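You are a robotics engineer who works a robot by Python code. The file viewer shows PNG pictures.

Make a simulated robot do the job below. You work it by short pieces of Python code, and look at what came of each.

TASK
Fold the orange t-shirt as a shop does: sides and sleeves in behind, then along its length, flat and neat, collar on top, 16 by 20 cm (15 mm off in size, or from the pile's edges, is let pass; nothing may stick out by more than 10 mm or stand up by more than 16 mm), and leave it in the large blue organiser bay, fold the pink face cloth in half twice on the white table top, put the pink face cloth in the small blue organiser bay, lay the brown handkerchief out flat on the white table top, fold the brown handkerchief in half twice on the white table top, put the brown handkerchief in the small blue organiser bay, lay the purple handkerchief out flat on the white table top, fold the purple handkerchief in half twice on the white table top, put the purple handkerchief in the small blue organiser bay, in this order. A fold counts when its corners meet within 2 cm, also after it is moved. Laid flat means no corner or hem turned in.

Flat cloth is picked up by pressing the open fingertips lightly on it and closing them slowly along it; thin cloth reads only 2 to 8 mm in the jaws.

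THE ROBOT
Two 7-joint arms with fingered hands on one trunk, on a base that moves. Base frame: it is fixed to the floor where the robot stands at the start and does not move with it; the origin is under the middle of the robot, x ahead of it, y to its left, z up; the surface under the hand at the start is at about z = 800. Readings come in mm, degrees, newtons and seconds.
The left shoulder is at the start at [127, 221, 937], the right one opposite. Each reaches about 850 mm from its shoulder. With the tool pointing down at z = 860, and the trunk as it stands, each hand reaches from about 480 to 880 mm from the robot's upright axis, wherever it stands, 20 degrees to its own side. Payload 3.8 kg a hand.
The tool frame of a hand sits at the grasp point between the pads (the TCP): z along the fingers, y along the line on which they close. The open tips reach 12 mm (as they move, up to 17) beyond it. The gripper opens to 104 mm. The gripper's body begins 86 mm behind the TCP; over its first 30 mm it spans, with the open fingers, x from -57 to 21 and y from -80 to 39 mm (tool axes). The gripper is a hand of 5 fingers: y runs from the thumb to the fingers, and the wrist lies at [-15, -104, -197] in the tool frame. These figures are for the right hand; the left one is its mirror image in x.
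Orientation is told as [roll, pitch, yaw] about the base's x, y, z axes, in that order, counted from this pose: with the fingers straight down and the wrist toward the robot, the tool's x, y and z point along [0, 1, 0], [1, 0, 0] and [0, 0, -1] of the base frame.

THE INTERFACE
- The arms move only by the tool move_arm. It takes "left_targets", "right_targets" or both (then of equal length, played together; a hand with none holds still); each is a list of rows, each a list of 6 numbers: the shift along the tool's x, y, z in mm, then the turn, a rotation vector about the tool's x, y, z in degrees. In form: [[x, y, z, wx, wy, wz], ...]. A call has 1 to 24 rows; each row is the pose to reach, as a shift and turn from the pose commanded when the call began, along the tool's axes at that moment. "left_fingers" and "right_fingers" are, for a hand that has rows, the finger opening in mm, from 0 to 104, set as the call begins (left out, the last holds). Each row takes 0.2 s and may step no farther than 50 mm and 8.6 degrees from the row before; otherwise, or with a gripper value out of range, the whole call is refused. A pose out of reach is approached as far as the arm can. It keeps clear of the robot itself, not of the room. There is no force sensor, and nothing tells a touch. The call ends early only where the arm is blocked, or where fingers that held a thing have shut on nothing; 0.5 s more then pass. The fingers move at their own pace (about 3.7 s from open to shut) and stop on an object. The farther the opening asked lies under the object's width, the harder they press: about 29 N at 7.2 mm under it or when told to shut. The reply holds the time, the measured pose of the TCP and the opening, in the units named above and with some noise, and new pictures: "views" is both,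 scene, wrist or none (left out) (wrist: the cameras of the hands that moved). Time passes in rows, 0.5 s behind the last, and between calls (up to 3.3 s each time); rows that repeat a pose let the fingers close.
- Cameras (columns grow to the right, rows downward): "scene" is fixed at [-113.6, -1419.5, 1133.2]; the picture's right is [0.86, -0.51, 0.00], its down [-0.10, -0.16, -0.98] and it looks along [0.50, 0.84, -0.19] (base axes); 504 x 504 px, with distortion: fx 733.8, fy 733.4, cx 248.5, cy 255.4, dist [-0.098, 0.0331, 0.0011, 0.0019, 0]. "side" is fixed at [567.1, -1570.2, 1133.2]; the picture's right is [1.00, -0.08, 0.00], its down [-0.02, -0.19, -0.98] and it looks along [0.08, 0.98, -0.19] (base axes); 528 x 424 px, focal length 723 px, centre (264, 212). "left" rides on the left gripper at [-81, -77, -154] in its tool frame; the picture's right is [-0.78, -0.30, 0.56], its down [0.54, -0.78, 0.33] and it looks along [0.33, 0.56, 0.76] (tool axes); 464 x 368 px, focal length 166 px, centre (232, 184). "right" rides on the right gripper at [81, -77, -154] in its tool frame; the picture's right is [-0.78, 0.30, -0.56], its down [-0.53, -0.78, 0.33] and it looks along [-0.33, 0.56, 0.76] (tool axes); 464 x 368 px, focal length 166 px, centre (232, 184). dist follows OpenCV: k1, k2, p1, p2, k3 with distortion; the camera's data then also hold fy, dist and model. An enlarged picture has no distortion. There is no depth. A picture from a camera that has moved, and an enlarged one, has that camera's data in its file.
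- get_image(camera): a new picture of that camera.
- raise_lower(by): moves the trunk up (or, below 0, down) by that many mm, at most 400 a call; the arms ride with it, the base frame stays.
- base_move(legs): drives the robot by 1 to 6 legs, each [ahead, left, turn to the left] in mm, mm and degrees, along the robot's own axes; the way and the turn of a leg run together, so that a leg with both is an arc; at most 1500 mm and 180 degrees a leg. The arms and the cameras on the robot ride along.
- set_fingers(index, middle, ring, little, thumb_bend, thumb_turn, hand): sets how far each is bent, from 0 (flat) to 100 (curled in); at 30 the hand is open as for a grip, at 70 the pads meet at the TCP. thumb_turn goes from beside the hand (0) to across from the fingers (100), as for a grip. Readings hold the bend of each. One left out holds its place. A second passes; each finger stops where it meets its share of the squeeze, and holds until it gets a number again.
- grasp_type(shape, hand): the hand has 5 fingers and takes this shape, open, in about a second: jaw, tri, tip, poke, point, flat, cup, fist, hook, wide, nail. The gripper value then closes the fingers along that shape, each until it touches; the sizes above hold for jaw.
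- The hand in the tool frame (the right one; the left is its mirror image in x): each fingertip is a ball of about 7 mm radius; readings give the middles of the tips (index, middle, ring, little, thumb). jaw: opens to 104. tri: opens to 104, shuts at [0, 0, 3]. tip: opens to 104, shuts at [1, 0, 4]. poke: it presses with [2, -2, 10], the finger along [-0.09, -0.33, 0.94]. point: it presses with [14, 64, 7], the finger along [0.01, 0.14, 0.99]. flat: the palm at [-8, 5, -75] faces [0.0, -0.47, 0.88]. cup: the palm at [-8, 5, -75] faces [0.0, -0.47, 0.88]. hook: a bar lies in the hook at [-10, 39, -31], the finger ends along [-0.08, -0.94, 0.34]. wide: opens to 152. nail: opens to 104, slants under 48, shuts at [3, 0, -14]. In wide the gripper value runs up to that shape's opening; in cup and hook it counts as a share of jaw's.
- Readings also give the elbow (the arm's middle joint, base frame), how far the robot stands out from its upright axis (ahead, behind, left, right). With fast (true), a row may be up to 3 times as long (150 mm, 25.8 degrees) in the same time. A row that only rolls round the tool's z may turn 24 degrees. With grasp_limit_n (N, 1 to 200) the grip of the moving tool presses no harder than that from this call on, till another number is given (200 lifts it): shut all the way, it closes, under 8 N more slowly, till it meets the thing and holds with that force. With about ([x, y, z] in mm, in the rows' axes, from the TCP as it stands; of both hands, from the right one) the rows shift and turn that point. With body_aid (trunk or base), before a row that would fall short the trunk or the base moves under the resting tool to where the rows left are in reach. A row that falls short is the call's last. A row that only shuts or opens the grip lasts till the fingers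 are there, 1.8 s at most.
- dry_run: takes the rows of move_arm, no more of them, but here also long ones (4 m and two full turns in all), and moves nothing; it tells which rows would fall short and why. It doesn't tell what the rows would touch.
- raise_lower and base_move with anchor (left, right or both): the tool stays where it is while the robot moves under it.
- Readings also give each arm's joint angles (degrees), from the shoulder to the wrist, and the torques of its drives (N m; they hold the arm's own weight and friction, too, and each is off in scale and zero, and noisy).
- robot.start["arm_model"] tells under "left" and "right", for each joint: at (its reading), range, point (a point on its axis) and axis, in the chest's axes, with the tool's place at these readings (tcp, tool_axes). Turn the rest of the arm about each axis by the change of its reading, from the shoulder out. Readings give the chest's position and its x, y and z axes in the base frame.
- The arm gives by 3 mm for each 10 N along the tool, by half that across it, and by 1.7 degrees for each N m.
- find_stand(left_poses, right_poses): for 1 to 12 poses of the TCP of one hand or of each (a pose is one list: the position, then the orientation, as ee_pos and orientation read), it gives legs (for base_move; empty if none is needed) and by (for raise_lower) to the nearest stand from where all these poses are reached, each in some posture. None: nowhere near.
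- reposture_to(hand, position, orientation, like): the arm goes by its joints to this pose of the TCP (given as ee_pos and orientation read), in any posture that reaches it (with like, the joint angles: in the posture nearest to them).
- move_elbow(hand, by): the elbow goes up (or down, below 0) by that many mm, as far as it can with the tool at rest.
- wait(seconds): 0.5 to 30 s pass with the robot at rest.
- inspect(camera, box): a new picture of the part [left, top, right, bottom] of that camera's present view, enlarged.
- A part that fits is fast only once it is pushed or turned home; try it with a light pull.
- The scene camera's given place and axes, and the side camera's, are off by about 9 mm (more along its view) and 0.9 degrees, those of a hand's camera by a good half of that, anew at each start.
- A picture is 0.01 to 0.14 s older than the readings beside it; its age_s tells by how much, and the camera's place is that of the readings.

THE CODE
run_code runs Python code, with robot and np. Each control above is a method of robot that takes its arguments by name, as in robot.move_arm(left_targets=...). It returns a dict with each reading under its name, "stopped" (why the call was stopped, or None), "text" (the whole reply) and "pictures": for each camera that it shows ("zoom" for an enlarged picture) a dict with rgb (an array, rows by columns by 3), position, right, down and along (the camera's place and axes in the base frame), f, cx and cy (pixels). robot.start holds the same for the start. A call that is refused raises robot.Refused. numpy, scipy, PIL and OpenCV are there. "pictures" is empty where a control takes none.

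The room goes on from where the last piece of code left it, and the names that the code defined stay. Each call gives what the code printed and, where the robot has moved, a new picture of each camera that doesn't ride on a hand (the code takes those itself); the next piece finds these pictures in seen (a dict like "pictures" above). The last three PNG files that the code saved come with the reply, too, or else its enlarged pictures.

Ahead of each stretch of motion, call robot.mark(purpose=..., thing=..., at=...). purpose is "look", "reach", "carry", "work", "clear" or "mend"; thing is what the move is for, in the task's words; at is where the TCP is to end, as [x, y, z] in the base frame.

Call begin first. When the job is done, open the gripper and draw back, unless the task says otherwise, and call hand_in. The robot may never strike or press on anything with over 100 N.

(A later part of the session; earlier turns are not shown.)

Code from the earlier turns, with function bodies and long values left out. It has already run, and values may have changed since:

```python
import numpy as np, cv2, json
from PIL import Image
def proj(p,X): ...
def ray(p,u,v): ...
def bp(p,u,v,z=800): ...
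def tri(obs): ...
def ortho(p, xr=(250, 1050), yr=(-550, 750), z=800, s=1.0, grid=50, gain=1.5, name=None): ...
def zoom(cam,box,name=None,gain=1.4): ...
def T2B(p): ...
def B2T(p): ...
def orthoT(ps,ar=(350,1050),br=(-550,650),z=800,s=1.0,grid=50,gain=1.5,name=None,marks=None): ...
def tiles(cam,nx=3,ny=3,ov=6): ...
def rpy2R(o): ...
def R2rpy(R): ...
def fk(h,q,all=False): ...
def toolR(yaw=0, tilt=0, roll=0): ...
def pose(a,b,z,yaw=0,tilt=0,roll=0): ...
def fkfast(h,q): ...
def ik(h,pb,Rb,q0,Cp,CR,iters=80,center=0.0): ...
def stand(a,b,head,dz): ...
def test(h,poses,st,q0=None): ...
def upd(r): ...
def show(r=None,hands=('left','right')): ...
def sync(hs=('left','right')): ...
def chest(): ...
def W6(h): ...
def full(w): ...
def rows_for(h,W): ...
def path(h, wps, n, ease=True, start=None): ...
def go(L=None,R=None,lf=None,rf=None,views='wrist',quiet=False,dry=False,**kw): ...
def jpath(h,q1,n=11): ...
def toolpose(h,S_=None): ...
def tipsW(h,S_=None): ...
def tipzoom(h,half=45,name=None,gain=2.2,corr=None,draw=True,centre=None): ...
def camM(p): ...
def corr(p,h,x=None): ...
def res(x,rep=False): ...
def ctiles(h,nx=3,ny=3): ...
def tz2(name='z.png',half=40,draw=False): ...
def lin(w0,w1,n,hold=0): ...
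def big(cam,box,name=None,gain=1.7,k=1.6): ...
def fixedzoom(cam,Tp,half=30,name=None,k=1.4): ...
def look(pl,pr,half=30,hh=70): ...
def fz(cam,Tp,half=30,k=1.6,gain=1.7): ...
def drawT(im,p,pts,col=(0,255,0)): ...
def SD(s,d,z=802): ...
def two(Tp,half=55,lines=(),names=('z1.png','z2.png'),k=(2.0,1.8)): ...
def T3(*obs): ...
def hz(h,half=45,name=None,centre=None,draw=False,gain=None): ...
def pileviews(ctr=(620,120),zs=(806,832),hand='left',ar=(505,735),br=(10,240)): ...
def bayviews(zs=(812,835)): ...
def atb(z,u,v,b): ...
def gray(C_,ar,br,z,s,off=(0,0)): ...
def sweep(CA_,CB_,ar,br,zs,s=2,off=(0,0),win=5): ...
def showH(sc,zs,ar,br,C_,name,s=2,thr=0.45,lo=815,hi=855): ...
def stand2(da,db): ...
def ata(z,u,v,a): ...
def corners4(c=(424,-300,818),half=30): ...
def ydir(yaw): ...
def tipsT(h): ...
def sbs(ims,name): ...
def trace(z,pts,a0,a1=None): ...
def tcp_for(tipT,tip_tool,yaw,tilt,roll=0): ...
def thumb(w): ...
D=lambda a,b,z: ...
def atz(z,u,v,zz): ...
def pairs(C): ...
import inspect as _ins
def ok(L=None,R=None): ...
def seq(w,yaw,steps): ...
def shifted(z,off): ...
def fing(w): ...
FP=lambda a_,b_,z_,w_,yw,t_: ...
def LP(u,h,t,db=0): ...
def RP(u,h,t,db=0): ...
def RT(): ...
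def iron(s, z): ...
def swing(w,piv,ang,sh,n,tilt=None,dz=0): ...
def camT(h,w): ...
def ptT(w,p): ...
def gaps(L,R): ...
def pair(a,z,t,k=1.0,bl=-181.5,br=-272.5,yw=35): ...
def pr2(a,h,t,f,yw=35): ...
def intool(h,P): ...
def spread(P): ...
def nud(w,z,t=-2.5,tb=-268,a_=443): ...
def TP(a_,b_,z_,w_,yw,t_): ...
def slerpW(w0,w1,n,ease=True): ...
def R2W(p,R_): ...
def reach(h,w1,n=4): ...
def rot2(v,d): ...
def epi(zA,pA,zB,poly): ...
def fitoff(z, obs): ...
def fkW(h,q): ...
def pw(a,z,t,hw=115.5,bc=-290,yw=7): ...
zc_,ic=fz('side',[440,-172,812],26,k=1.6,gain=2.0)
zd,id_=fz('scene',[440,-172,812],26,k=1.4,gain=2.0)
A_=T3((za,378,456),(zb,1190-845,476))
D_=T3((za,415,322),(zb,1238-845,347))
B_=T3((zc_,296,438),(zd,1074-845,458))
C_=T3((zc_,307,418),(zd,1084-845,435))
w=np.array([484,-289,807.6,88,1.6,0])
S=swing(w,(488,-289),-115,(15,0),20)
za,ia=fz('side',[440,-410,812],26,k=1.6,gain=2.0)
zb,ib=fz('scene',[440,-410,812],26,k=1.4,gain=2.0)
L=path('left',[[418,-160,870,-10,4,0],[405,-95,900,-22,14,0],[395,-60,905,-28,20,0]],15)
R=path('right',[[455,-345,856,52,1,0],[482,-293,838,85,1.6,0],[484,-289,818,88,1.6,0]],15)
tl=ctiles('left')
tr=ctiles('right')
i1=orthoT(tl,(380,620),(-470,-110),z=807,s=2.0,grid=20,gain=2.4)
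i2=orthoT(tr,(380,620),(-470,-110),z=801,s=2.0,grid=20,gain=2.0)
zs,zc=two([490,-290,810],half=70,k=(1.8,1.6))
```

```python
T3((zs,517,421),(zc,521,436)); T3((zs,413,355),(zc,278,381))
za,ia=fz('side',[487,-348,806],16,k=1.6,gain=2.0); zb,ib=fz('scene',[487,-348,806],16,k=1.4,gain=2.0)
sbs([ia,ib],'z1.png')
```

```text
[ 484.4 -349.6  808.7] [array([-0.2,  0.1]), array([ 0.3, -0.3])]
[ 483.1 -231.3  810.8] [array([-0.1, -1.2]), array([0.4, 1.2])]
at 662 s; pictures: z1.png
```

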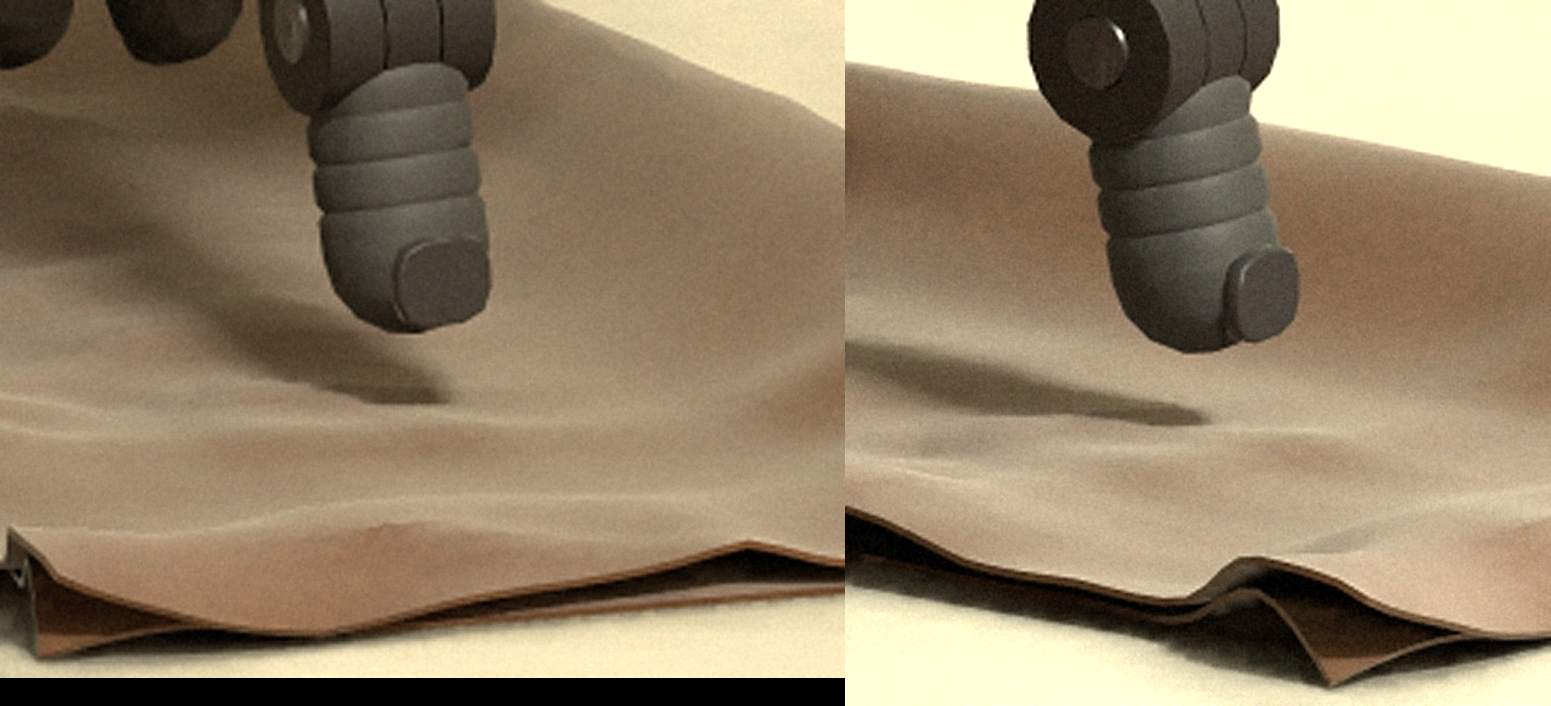

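```python
robot.mark(purpose="work",thing="brown handkerchief",at=T2B([498,-289,807]).tolist())
w=np.array([484,-289,807.0,88,1.1,0])
R=[[484,-289,811,88,1.3,0],w]+swing(w,(486,-290),-62,(16,0),13)
print(ok(None,R))
r=go(None,R)
tl=ctiles('left'); tr=ctiles('right')
i1=orthoT(tl,(330,680),(-470,-110),z=807,s=2.0,grid=20,gain=2.4)
i2=orthoT(tr,(330,680),(-470,-110),z=801,s=2.0,grid=20,gain=2.0)
sbs([i1,i2],'o.png')
zs,zc=two([490,-290,810],half=70,k=(1.8,1.6))
```

```text
(True, 'every row is in reach\nright fingertips at the last pose, as now bent (base frame): [[602.0, -65.0, 806.0], [615.0, -76.0, 805.0], [627.0, -88.0, 809.0], [635.0,')
t 664.9 base [19.5, -305.4, 19.4] chest [45.7, -294.2, 1105.6] 11.4
right T [ 501.2 -286.9  808.6] rpyT [ 0.2 -1.  26.1] w 90.2 q [83, 30, -83, 95, 48, -60, 46] elb [ 244. -632. 1018.]
    right meas-cmd [-0.7  0.9  1.6] tips [[6.5, 55.4, 3.2], [-11.0, 57.6, 3.5], [-28.5, 57.4, -0.1], [1.6, -54.4, 1.6]] tq [13.04, 1.05, 9.25, 2.55, -0.39, 0.44, 0.14]
at 668 s; pictures: scene, side, o.png, z1.png, z2.png
```

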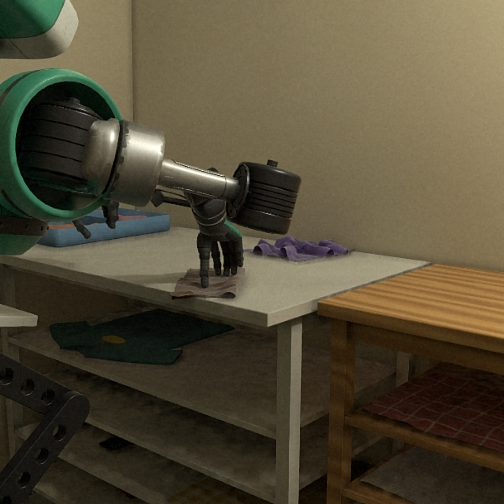

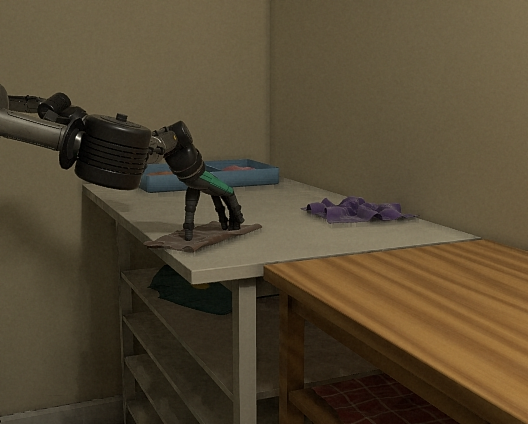

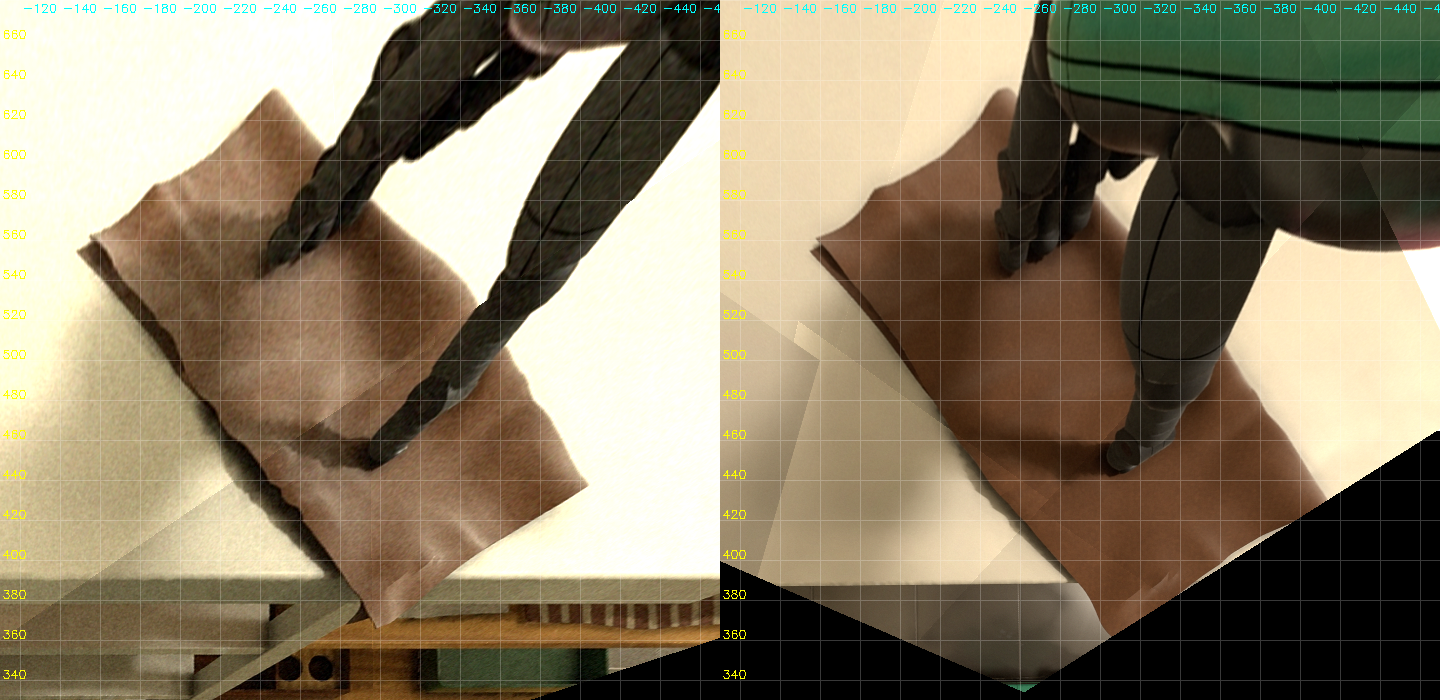

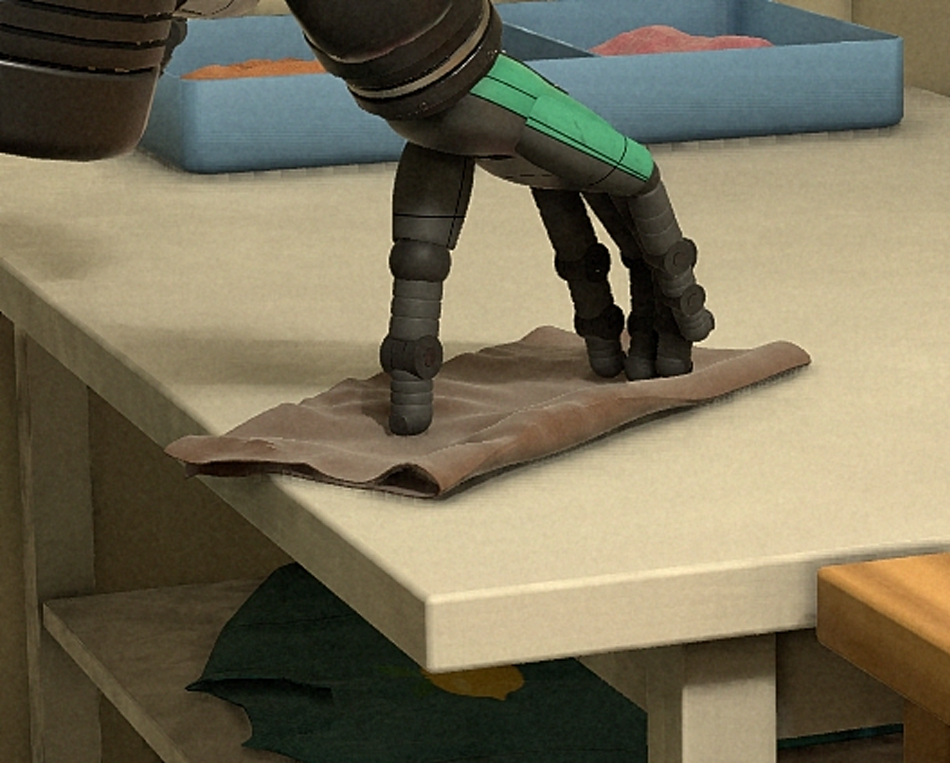

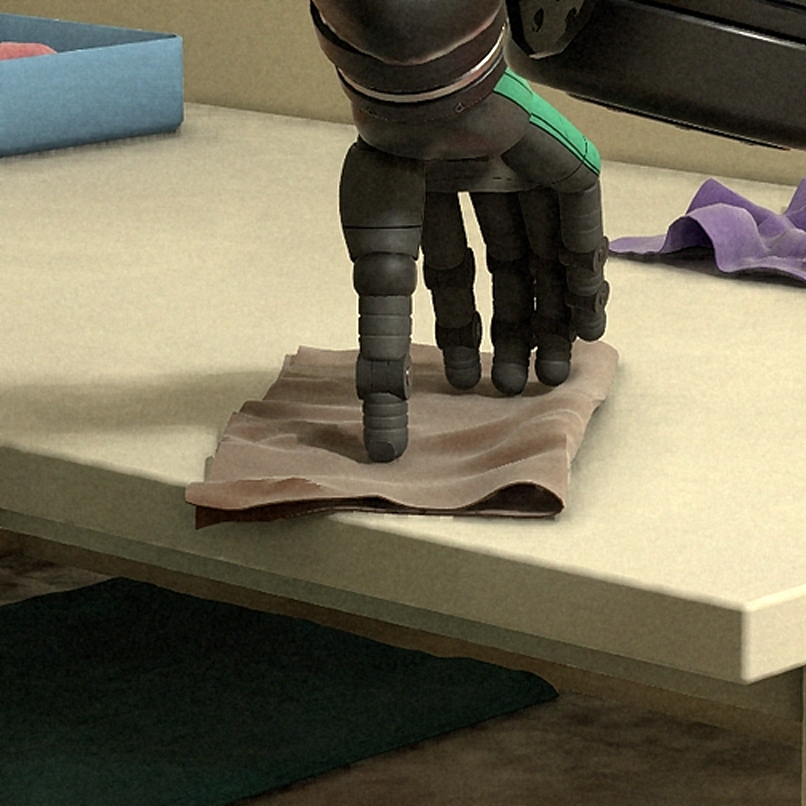

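```python
w=W6('right')
R=swing(w,(496.5,-281.5),-38,(1,-4),9)
print(ok(None,R),gaps([W6('left')]*9,R))
r=go(None,R)
tl=ctiles('left'); tr=ctiles('right')
i1=orthoT(tl,(330,680),(-470,-110),z=807,s=2.0,grid=20,gain=2.4)
i2=orthoT(tr,(330,680),(-470,-110),z=801,s=2.0,grid=20,gain=2.0)
sbs([i1,i2],'o.png')
zs,zc=two([490,-290,810],half=70,k=(1.8,1.6))
```

```text
(True, 'every row is in reach\nright fingertips at the last pose, as now bent (base frame): [[620.0, -103.0, 806.0], [623.0, -120.0, 805.0], [625.0, -136.0, 809.0], [624') [168, 162, 155, 147, 140, 133, 129, 126, 124]
t 672.0 base [19.5, -305.4, 19.4] chest [45.8, -294.2, 1105.3] 11.4
right T [ 496.3 -293.8  809. ] rpyT [  0.1  -1.1 -11.7] w 90.1 q [81, 21, -82, 94, 34, -87, 84] elb [ 256. -590. 1004.]
    right meas-cmd [-1.6  0.   2. ] tips [[6.5, 55.4, 3.2], [-11.0, 57.6, 3.5], [-26.7, 57.2, 0.7], [0.9, -54.0, 2.2]] tq [11.61, 0.75, 8.66, 2.59, -0.73, 0.18, 0.13]
at 675 s; pictures: scene, side, o.png, z1.png, z2.png
```

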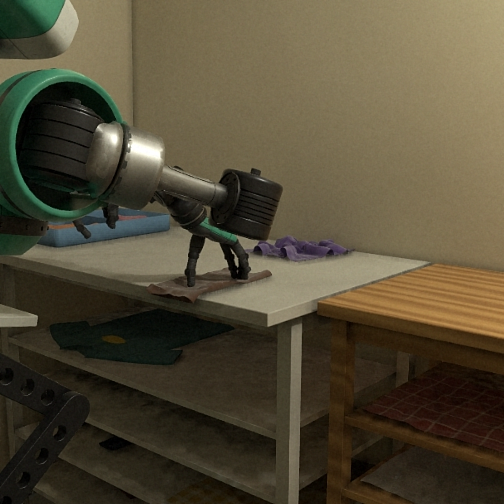

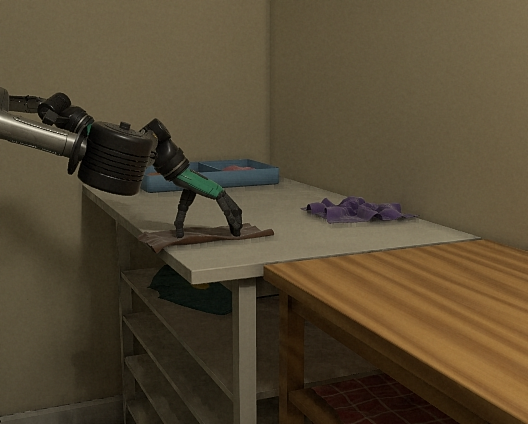

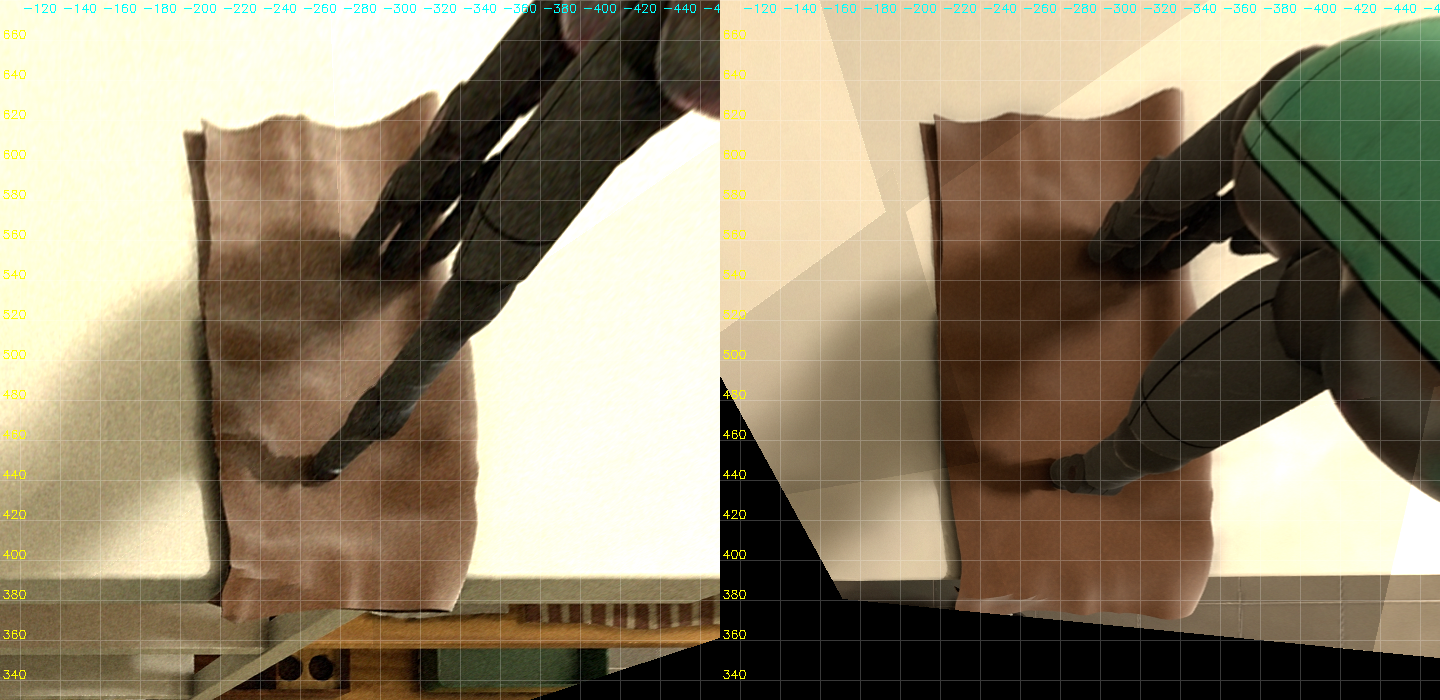

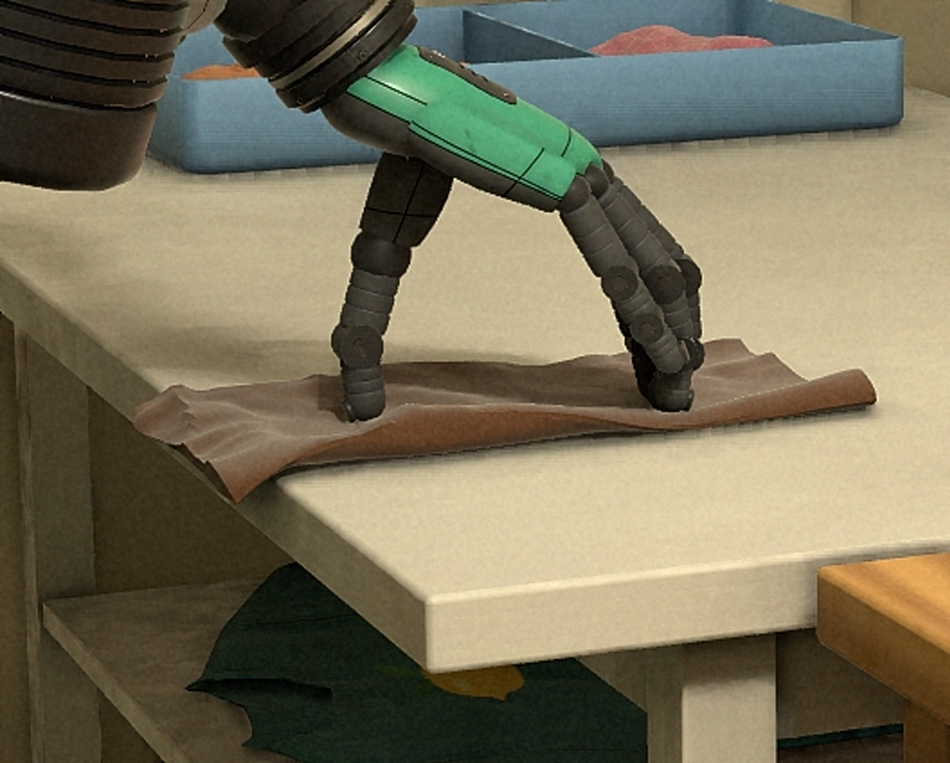

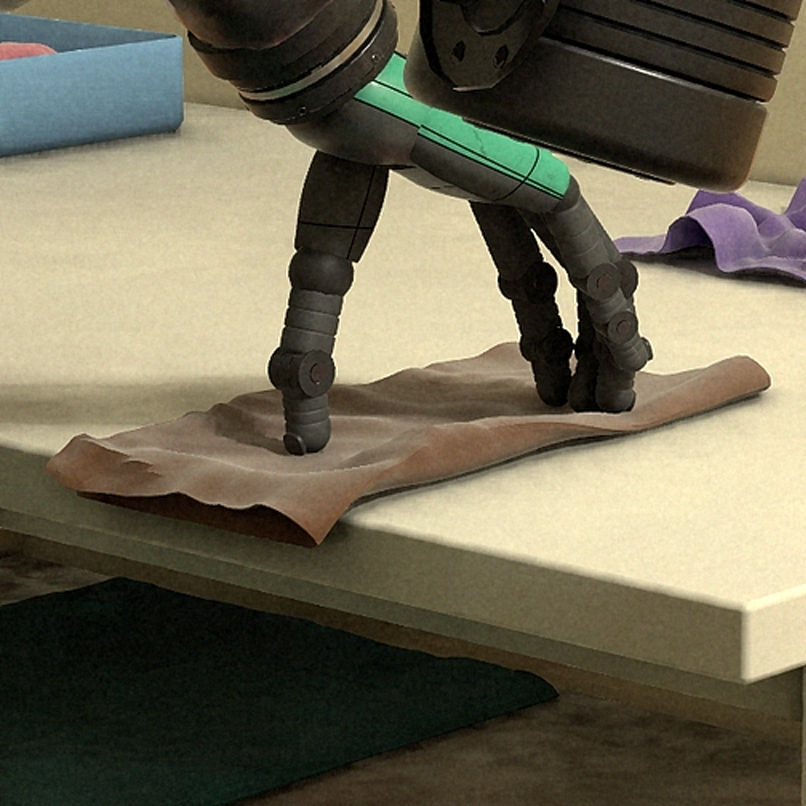

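```python
za,ia=fz('side',[380,-285,795],28,k=1.9,gain=2.2); zb,ib=fz('scene',[380,-285,795],42,k=1.9,gain=2.2)
Image.fromarray(ia).save('z1.png'); Image.fromarray(ib).save('z2.png')
zl=hz('left',42,name='l.png',centre=[378,-270,800])
```

```text
at 678 s; pictures: z1.png, z2.png, l.png
```

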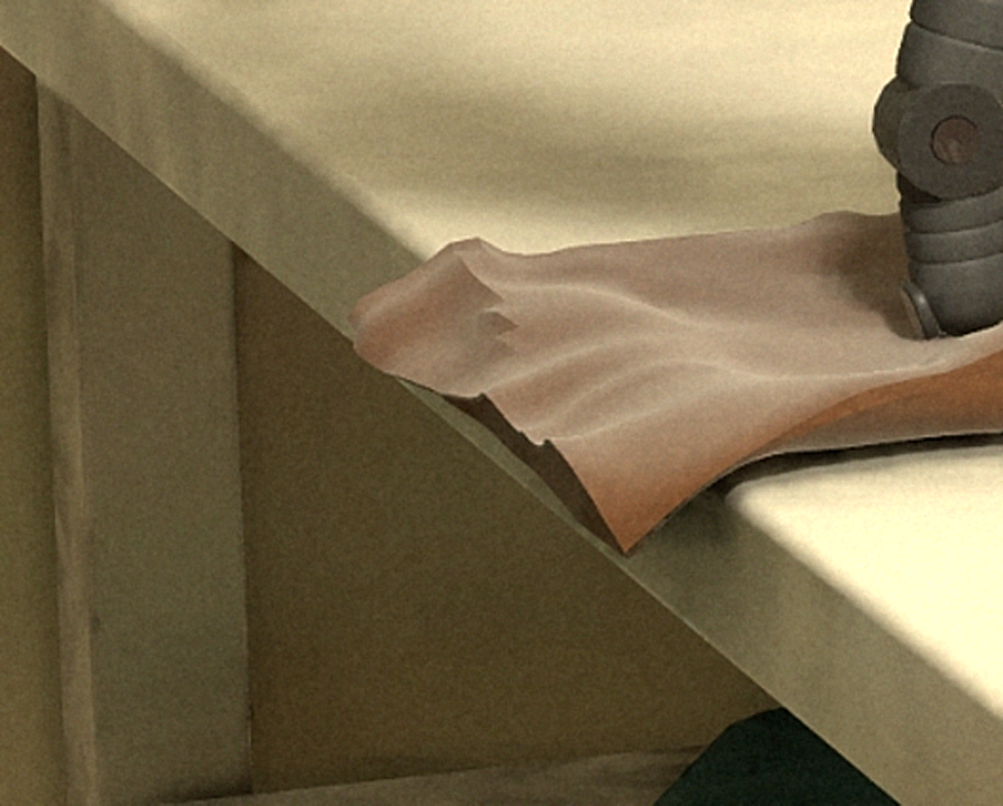

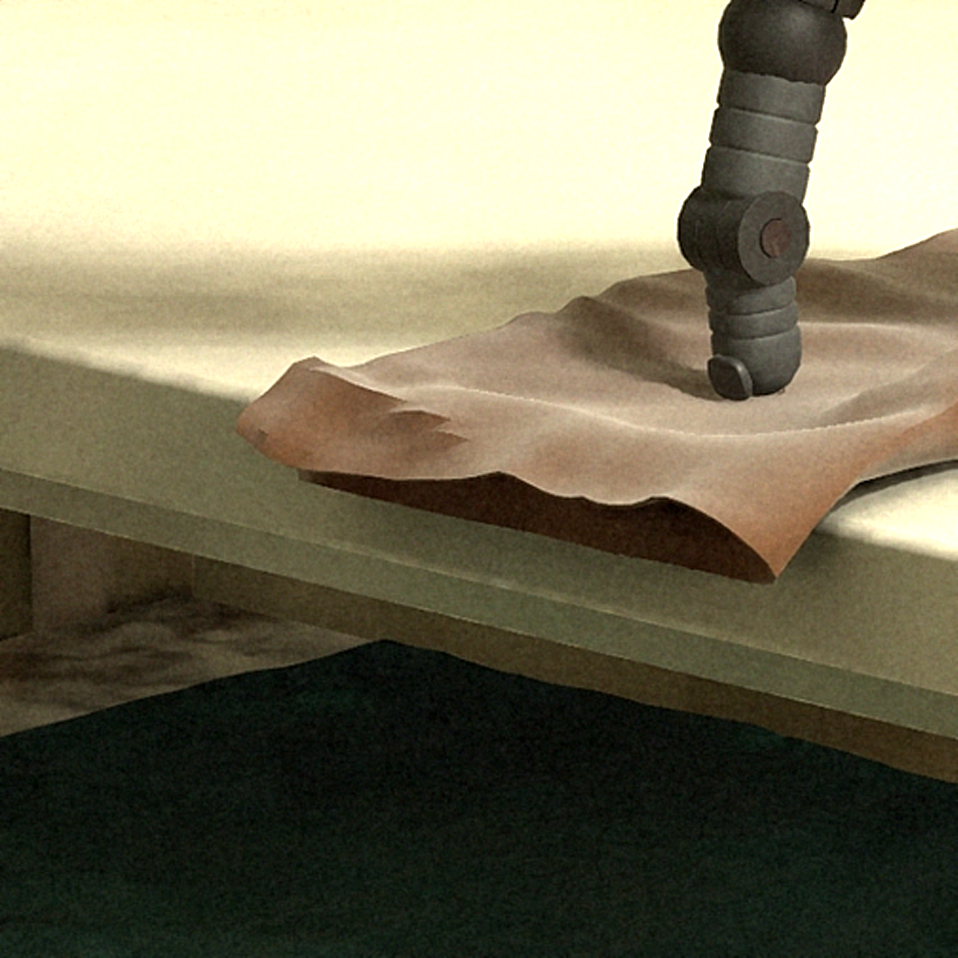

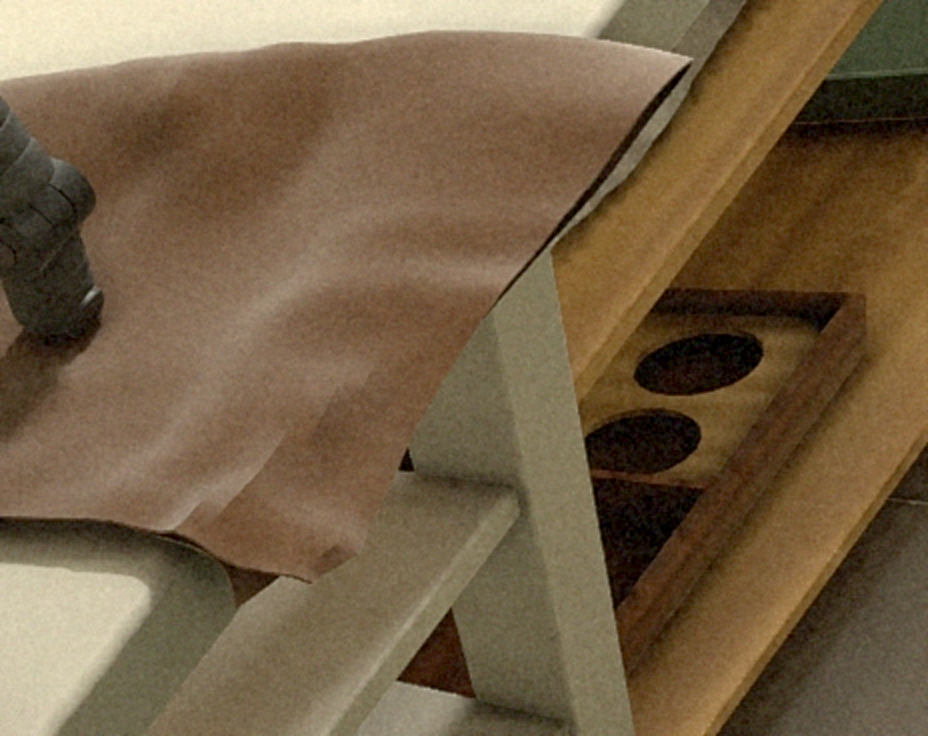

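```python
E=T3((za,628,555),(zb,774,582)); Dd=T3((za,353,322),(zb,237,428)); 
T3((za,548,441),(zb,657,498)); T3((za,486,396),(zb,499,473)); T3((za,478,239),(zb,315,358))
T3((za,740,482),(zb,858,503))
print('D by left+scene'); T3((zl,312/2,582/2),(zb,237,428))
print('E by left+scene'); T3((zl,692/2,60/2),(zb,774,582))
for zz in (795,788,780,772): print(zz,atz(zl,236/2,610/2,zz))
```

```text
[ 377.7 -356.3  790.3] [array([-0.4, -1.1]), array([0.7, 0.6])]
[ 372.2 -229.7  796.8] [array([-0.3, -5.3]), array([0.9, 4.1])]
[ 373.3 -333.4  801.5] [array([-0.4, -2.3]), array([0.7, 1.6])]
[ 375.2 -293.   798.9] [array([-0.4, -2.6]), array([0.7, 1.8])]
[ 391.  -229.2  806.7] [array([-0.4, -1.3]), array([0.7, 0.8])]
[ 391.8 -362.2  801.2] [array([-0.1, -8.1]), array([1. , 6.2])]
D by left+scene
Traceback (most recent call last):
  File "code386", line 5, in <module>
    print('D by left+scene'); T3((zl,312/2,582/2),(zb,237,428))
                              ~~^^^^^^^^^^^^^^^^^^^^^^^^^^^^^^^
  File "code32", line 5, in T3
    X,e=tri(obs); print(np.round(B2T(X),1),e); return B2T(X)
        ~~~^^^^^
  File "code2", line 23, in tri
    d=ray(p,u,v);M=np.eye(3)-np.outer(d,d);A+=M;b+=M@p['position']
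  File "code2", line 14, in ray
    x=(u-p['cx'])/p['f']; y=(v-p['cy'])/p.get('fy',p['f'])
         ~^^^^^^
TypeError: tuple indices must be integers or slices, not str
at 678 s; pictures: none, as the robot has not moved
```

```python
print(type(zl),len(zl),[type(x) for x in zl]); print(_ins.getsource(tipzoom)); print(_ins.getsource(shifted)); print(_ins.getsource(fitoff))
zl0=zl[0] if isinstance(zl[0],dict) else zl[1]
T3((zl0,312/2,582/2),(zb,237,428)); T3((zl0,692/2,60/2),(zb,774,582))
for zz in (800,795,788,780,772): print(zz,atz(zl0,236/2,610/2,zz))
for aa in (375,380,385): print(ata(zb,299,480,aa))
```

```text
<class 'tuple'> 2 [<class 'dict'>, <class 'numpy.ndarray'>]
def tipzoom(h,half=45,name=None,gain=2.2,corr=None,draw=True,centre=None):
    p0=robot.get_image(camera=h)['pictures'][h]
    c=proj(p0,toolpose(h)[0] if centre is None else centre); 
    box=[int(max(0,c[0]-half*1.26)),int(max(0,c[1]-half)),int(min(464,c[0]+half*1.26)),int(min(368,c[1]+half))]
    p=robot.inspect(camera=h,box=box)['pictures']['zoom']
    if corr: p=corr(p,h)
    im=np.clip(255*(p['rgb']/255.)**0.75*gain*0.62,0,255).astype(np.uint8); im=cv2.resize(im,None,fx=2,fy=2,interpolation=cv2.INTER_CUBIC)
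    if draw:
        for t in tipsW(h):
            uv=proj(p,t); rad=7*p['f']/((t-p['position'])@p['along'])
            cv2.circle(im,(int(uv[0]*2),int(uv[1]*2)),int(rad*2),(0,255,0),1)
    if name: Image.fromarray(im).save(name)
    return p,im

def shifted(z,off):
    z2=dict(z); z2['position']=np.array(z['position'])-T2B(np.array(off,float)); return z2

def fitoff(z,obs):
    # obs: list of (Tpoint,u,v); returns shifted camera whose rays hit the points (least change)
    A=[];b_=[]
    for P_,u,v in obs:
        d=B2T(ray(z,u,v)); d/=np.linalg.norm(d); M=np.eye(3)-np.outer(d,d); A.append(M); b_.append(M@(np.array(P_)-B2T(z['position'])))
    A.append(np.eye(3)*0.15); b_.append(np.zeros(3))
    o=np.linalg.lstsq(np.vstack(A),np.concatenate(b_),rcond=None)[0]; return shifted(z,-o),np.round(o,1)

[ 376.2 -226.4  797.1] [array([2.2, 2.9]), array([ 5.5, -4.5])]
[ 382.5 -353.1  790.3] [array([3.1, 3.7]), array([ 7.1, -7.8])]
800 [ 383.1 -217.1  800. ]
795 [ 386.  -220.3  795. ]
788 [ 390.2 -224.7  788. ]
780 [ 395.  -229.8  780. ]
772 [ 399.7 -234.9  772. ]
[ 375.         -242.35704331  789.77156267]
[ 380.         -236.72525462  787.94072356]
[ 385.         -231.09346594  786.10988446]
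at 678 s; pictures: none, as the robot has not moved
```

```python
zl1,o=fitoff(zl0,[(E,692/2,60/2),(np.array([374,-229,797]),312/2,582/2)]); print(o)
T3((zl1,236/2,610/2),(zb,299,480)); T3((zl1,401/2,470/2),(zb,420,510))
for zz in (798,): print('table edge', atz(zl1,150/2,590/2,zz), atz(zl1,605/2,25/2,zz))
z2,i2_=fz('scene',[385,-232,790],14,k=1.6,gain=3.0); z3=hz('left',16,name='l.png',centre=[385,-225,795])
Image.fromarray(i2_).save('z2.png')
```

```text
[-5.3 -0.9  0.8]
[ 387.4 -228.2  785. ] [array([-0.4, -0.5]), array([-0.4,  0.8])]
[ 380.7 -264.7  785.5] [array([-3.8, -4.9]), array([-8.3,  8.5])]
table edge [ 394.3 -220.   798. ] [ 391.9 -358.7  798. ]
at 680 s; pictures: l.png, z2.png
```

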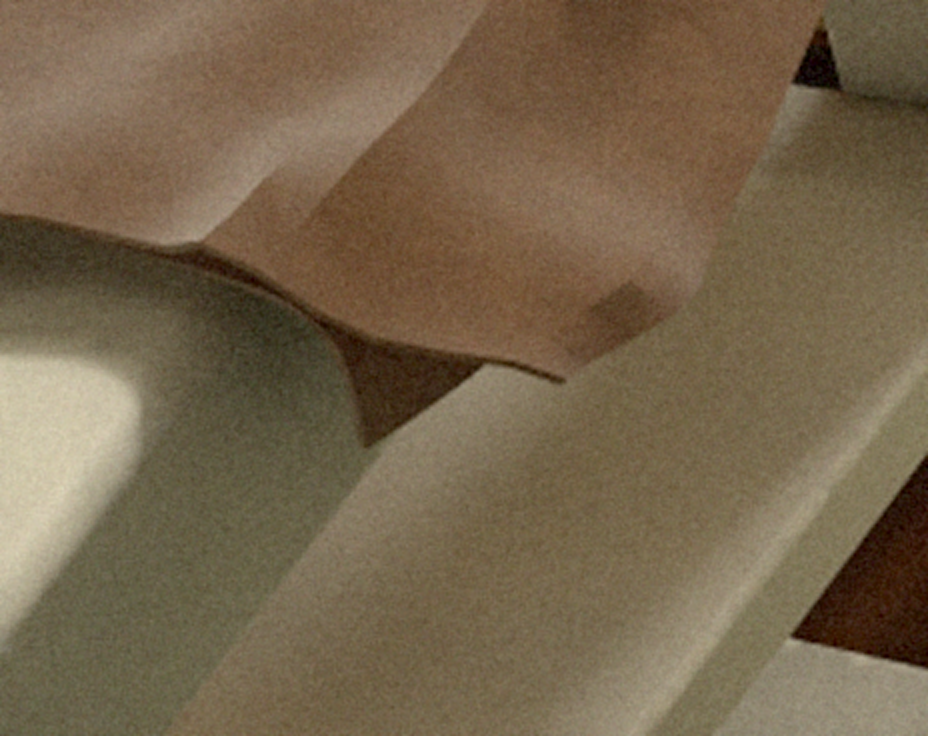

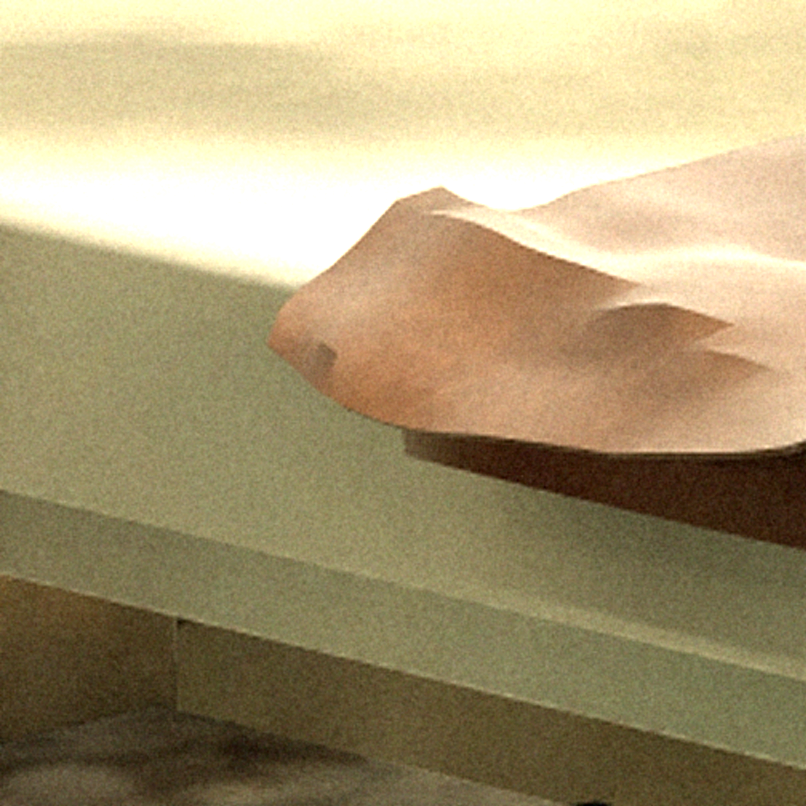

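```python
w=W6('right')
R=swing(w,(496.5,-285),-2,(13,0),4)
r=go(None,R)
za,ia=fz('side',[380,-285,795],28,k=1.9,gain=2.2); zb,ib=fz('scene',[380,-285,795],42,k=1.9,gain=2.2)
Image.fromarray(ia).save('z1.png'); Image.fromarray(ib).save('z2.png')
zl=hz('left',42,name='l.png',centre=[378,-270,800])[0]
```

```text
t 683.4 base [19.5, -305.4, 19.4] chest [45.9, -294.2, 1105.4] 11.4
right T [ 510.2 -293.2  809. ] rpyT [  0.1  -1.  -14. ] w 95.4 q [82, 19, -81, 89, 34, -87, 84] elb [ 259. -579. 1005.]
    right meas-cmd [-0.5  0.7  2. ] tips [[6.5, 55.4, 3.2], [-11.0, 57.6, 3.5], [-26.7, 57.2, 0.7], [0.4, -57.1, 1.2]] tq [12.06, 0.75, 8.21, 2.36, -0.24, 0.08, 0.0]
at 684 s; pictures: scene, side, z1.png, z2.png, l.png
```

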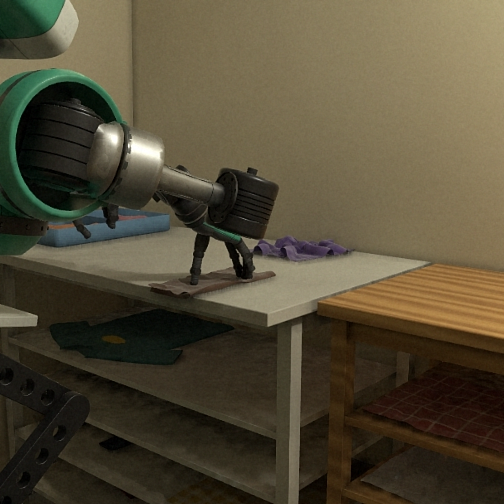

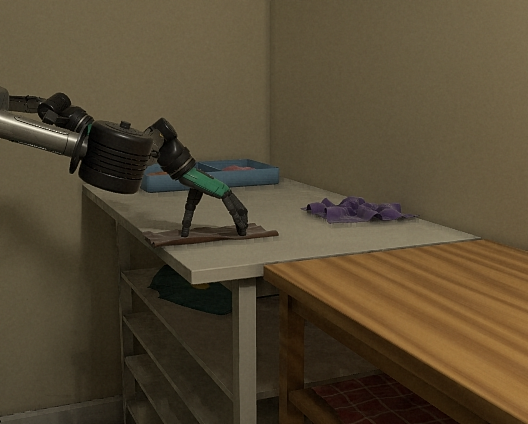

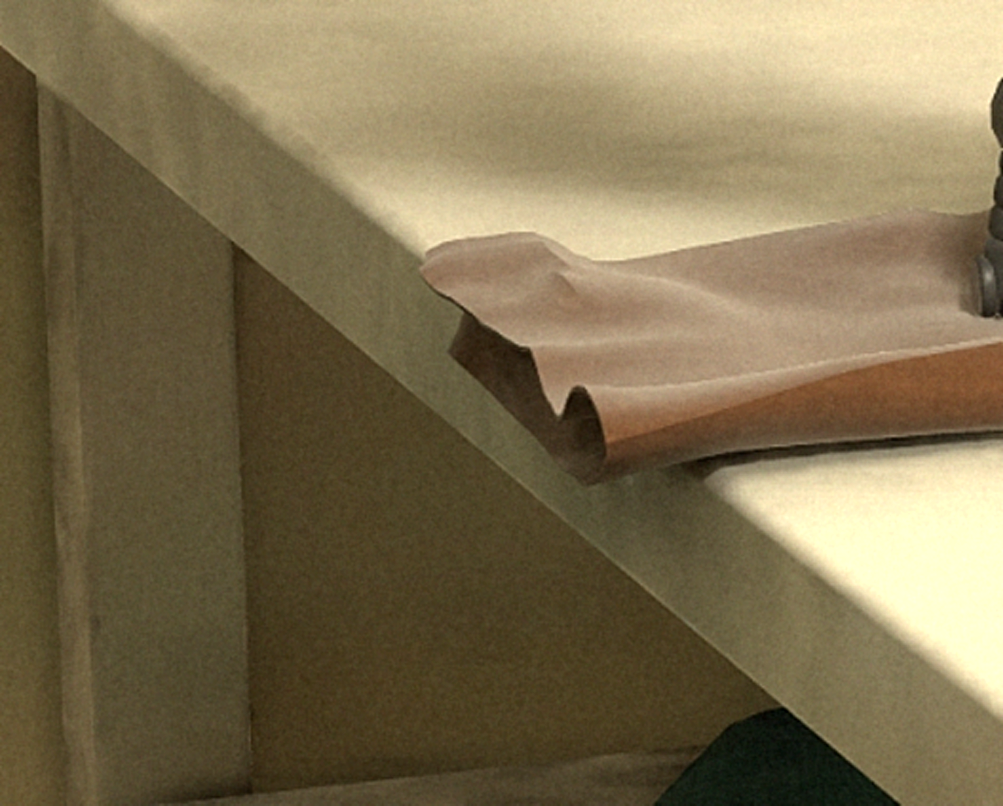

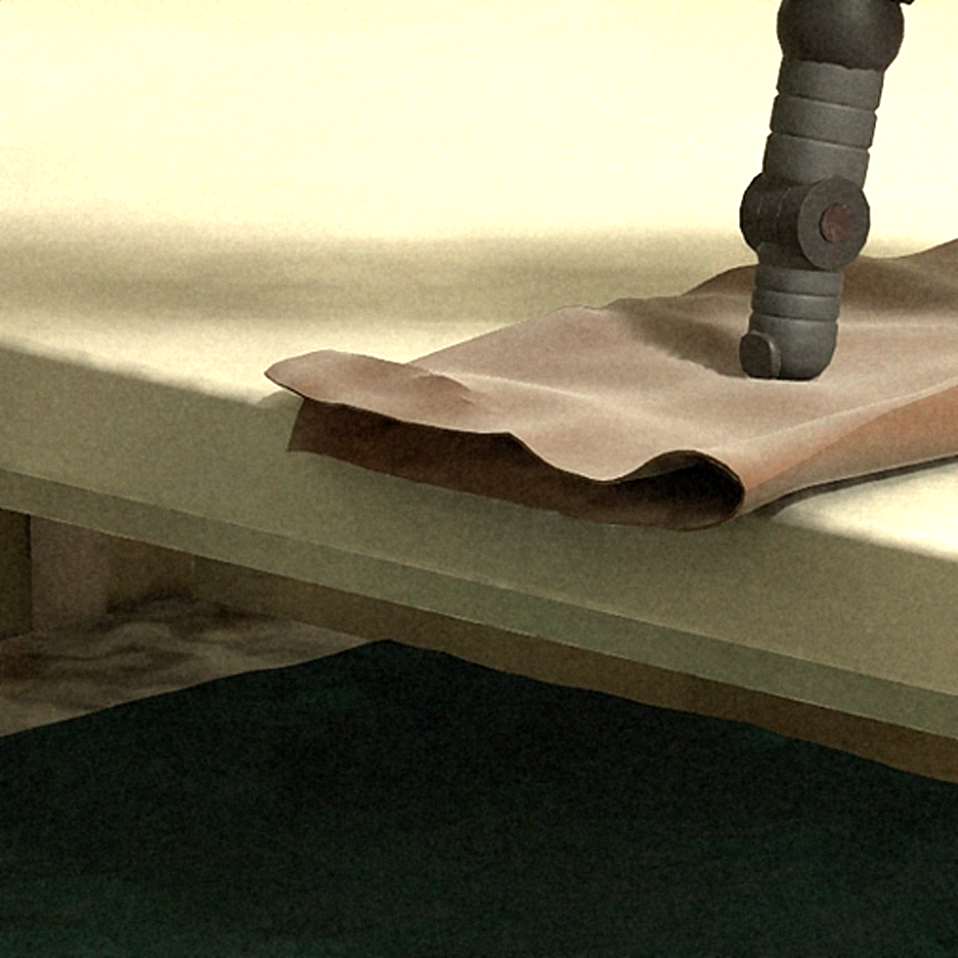

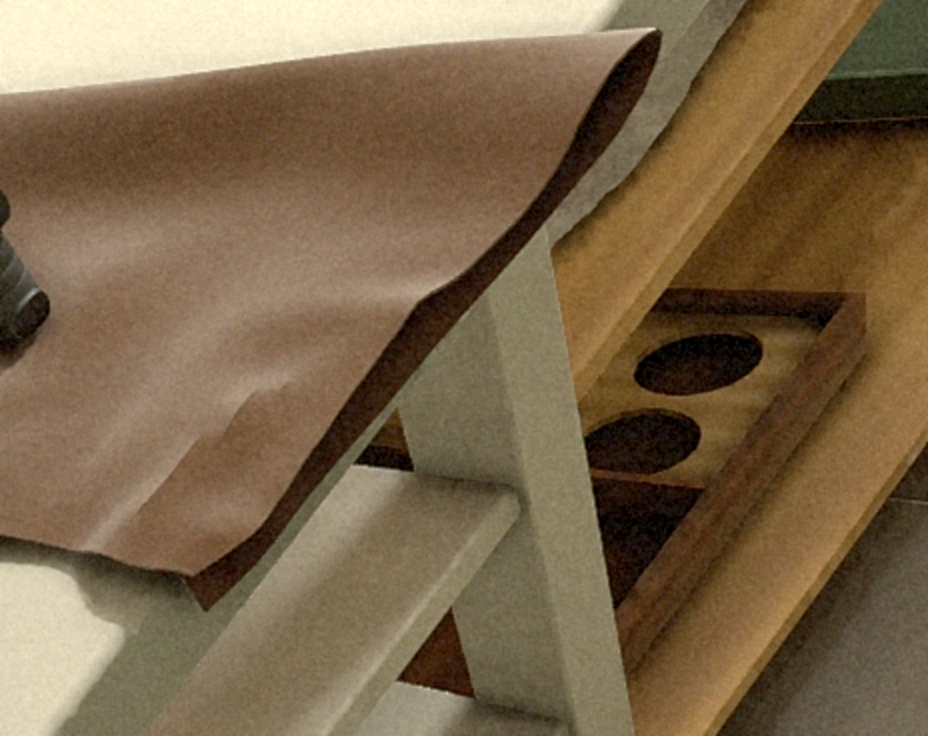

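```python
zl1=shifted(zl,[5.3,0.9,-0.8])
T3((za,449,352),(zb,287,451)); T3((zl1,207/2,611/2),(zb,287,451)); 
T3((za,425,262),(zb,265,373)); T3((zl1,192/2,577/2),(zb,265,373))
T3((za,606,455),(zb,745,497)); T3((za,590,485),(zb,700,530))
tl=ctiles('left'); tr=ctiles('right')
i1=orthoT(tl,(330,680),(-420,-160),z=807,s=2.4,grid=20,gain=2.4)
i2=orthoT(tr,(330,680),(-420,-160),z=801,s=2.4,grid=20,gain=2.0)
sbs([i1,i2],'o.png')
```

```text
[ 387.  -225.8  789.8] [array([-0.3, -2.8]), array([0.7, 2. ])]
[ 388.7 -223.8  789.5] [array([-0.1, -0.3]), array([0.3, 0.2])]
[ 384.7 -223.2  803.4] [array([-0.2, -6.4]), array([0.9, 4.9])]
[ 386.2 -221.   803.5] [array([-0.4, -0.7]), array([-0.4,  0.9])]
[ 376.6 -350.9  803.5] [array([-0.2, -5.3]), array([0.9, 4. ])]
[ 377.3 -339.4  796.3] [array([-0.4, -2.1]), array([0.7, 1.4])]
at 684 s; pictures: o.png
```

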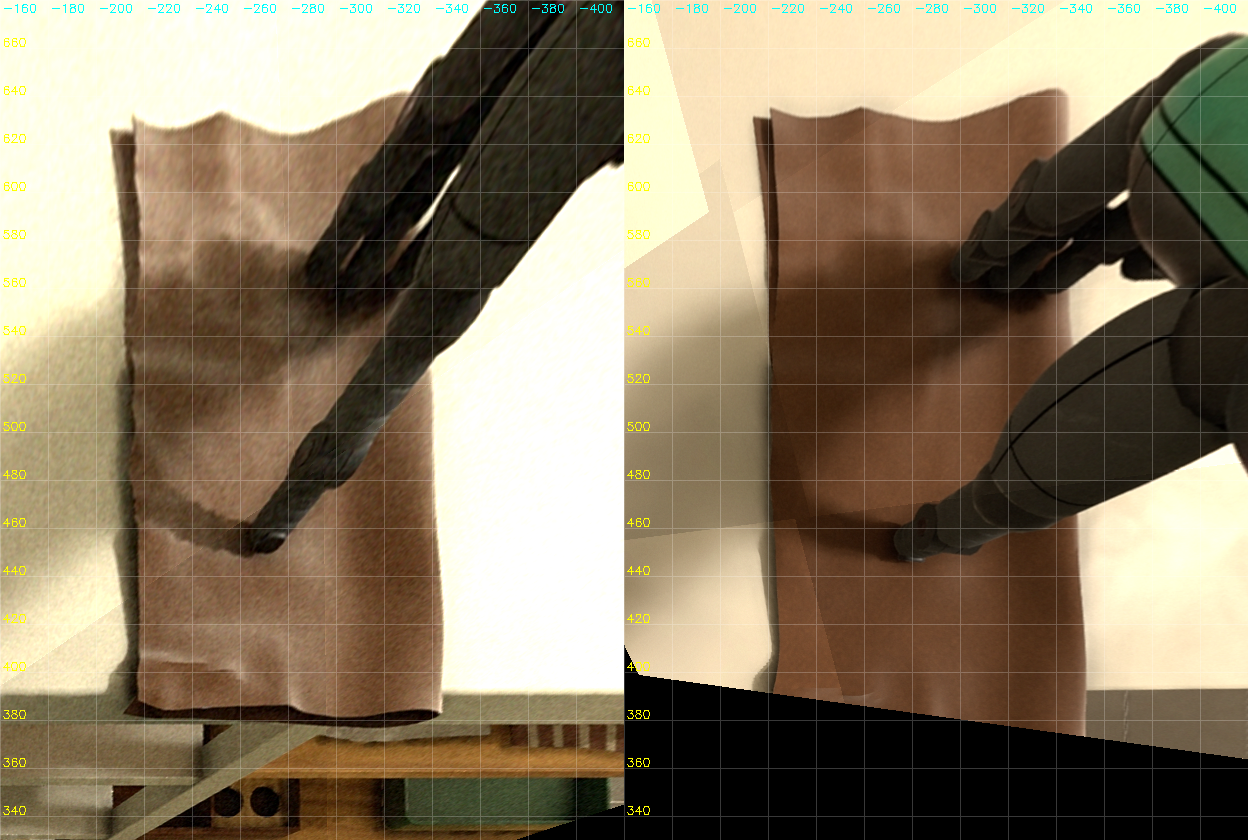

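```python
w=W6('right')
R=swing(w,(509,-285),1.5,(13,0),4)
r=go(None,R)
za,ia=fz('side',[380,-285,795],28,k=1.9,gain=2.2); zb,ib=fz('scene',[380,-285,795],42,k=1.9,gain=2.2)
Image.fromarray(ia).save('z1.png'); Image.fromarray(ib).save('z2.png')
zl=hz('left',42,name='l.png',centre=[378,-270,800])[0]
```

```text
t 685.0 base [19.5, -305.4, 19.4] chest [45.9, -294.3, 1105.3] 11.4
right T [ 522.5 -293.3  808.9] rpyT [  0.2  -1.1 -12.6] w 90.1 q [82, 18, -81, 87, 34, -85, 81] elb [ 261. -576. 1006.]
    right meas-cmd [-1.4  0.5  1.9] tips [[6.5, 55.4, 3.2], [-11.7, 57.0, 3.5], [-26.7, 57.2, 0.7], [-0.2, -54.8, 2.3]] tq [12.24, 1.58, 8.46, 2.3, -0.87, 0.21, 0.04]
at 686 s; pictures: scene, side, z1.png, z2.png, l.png
```

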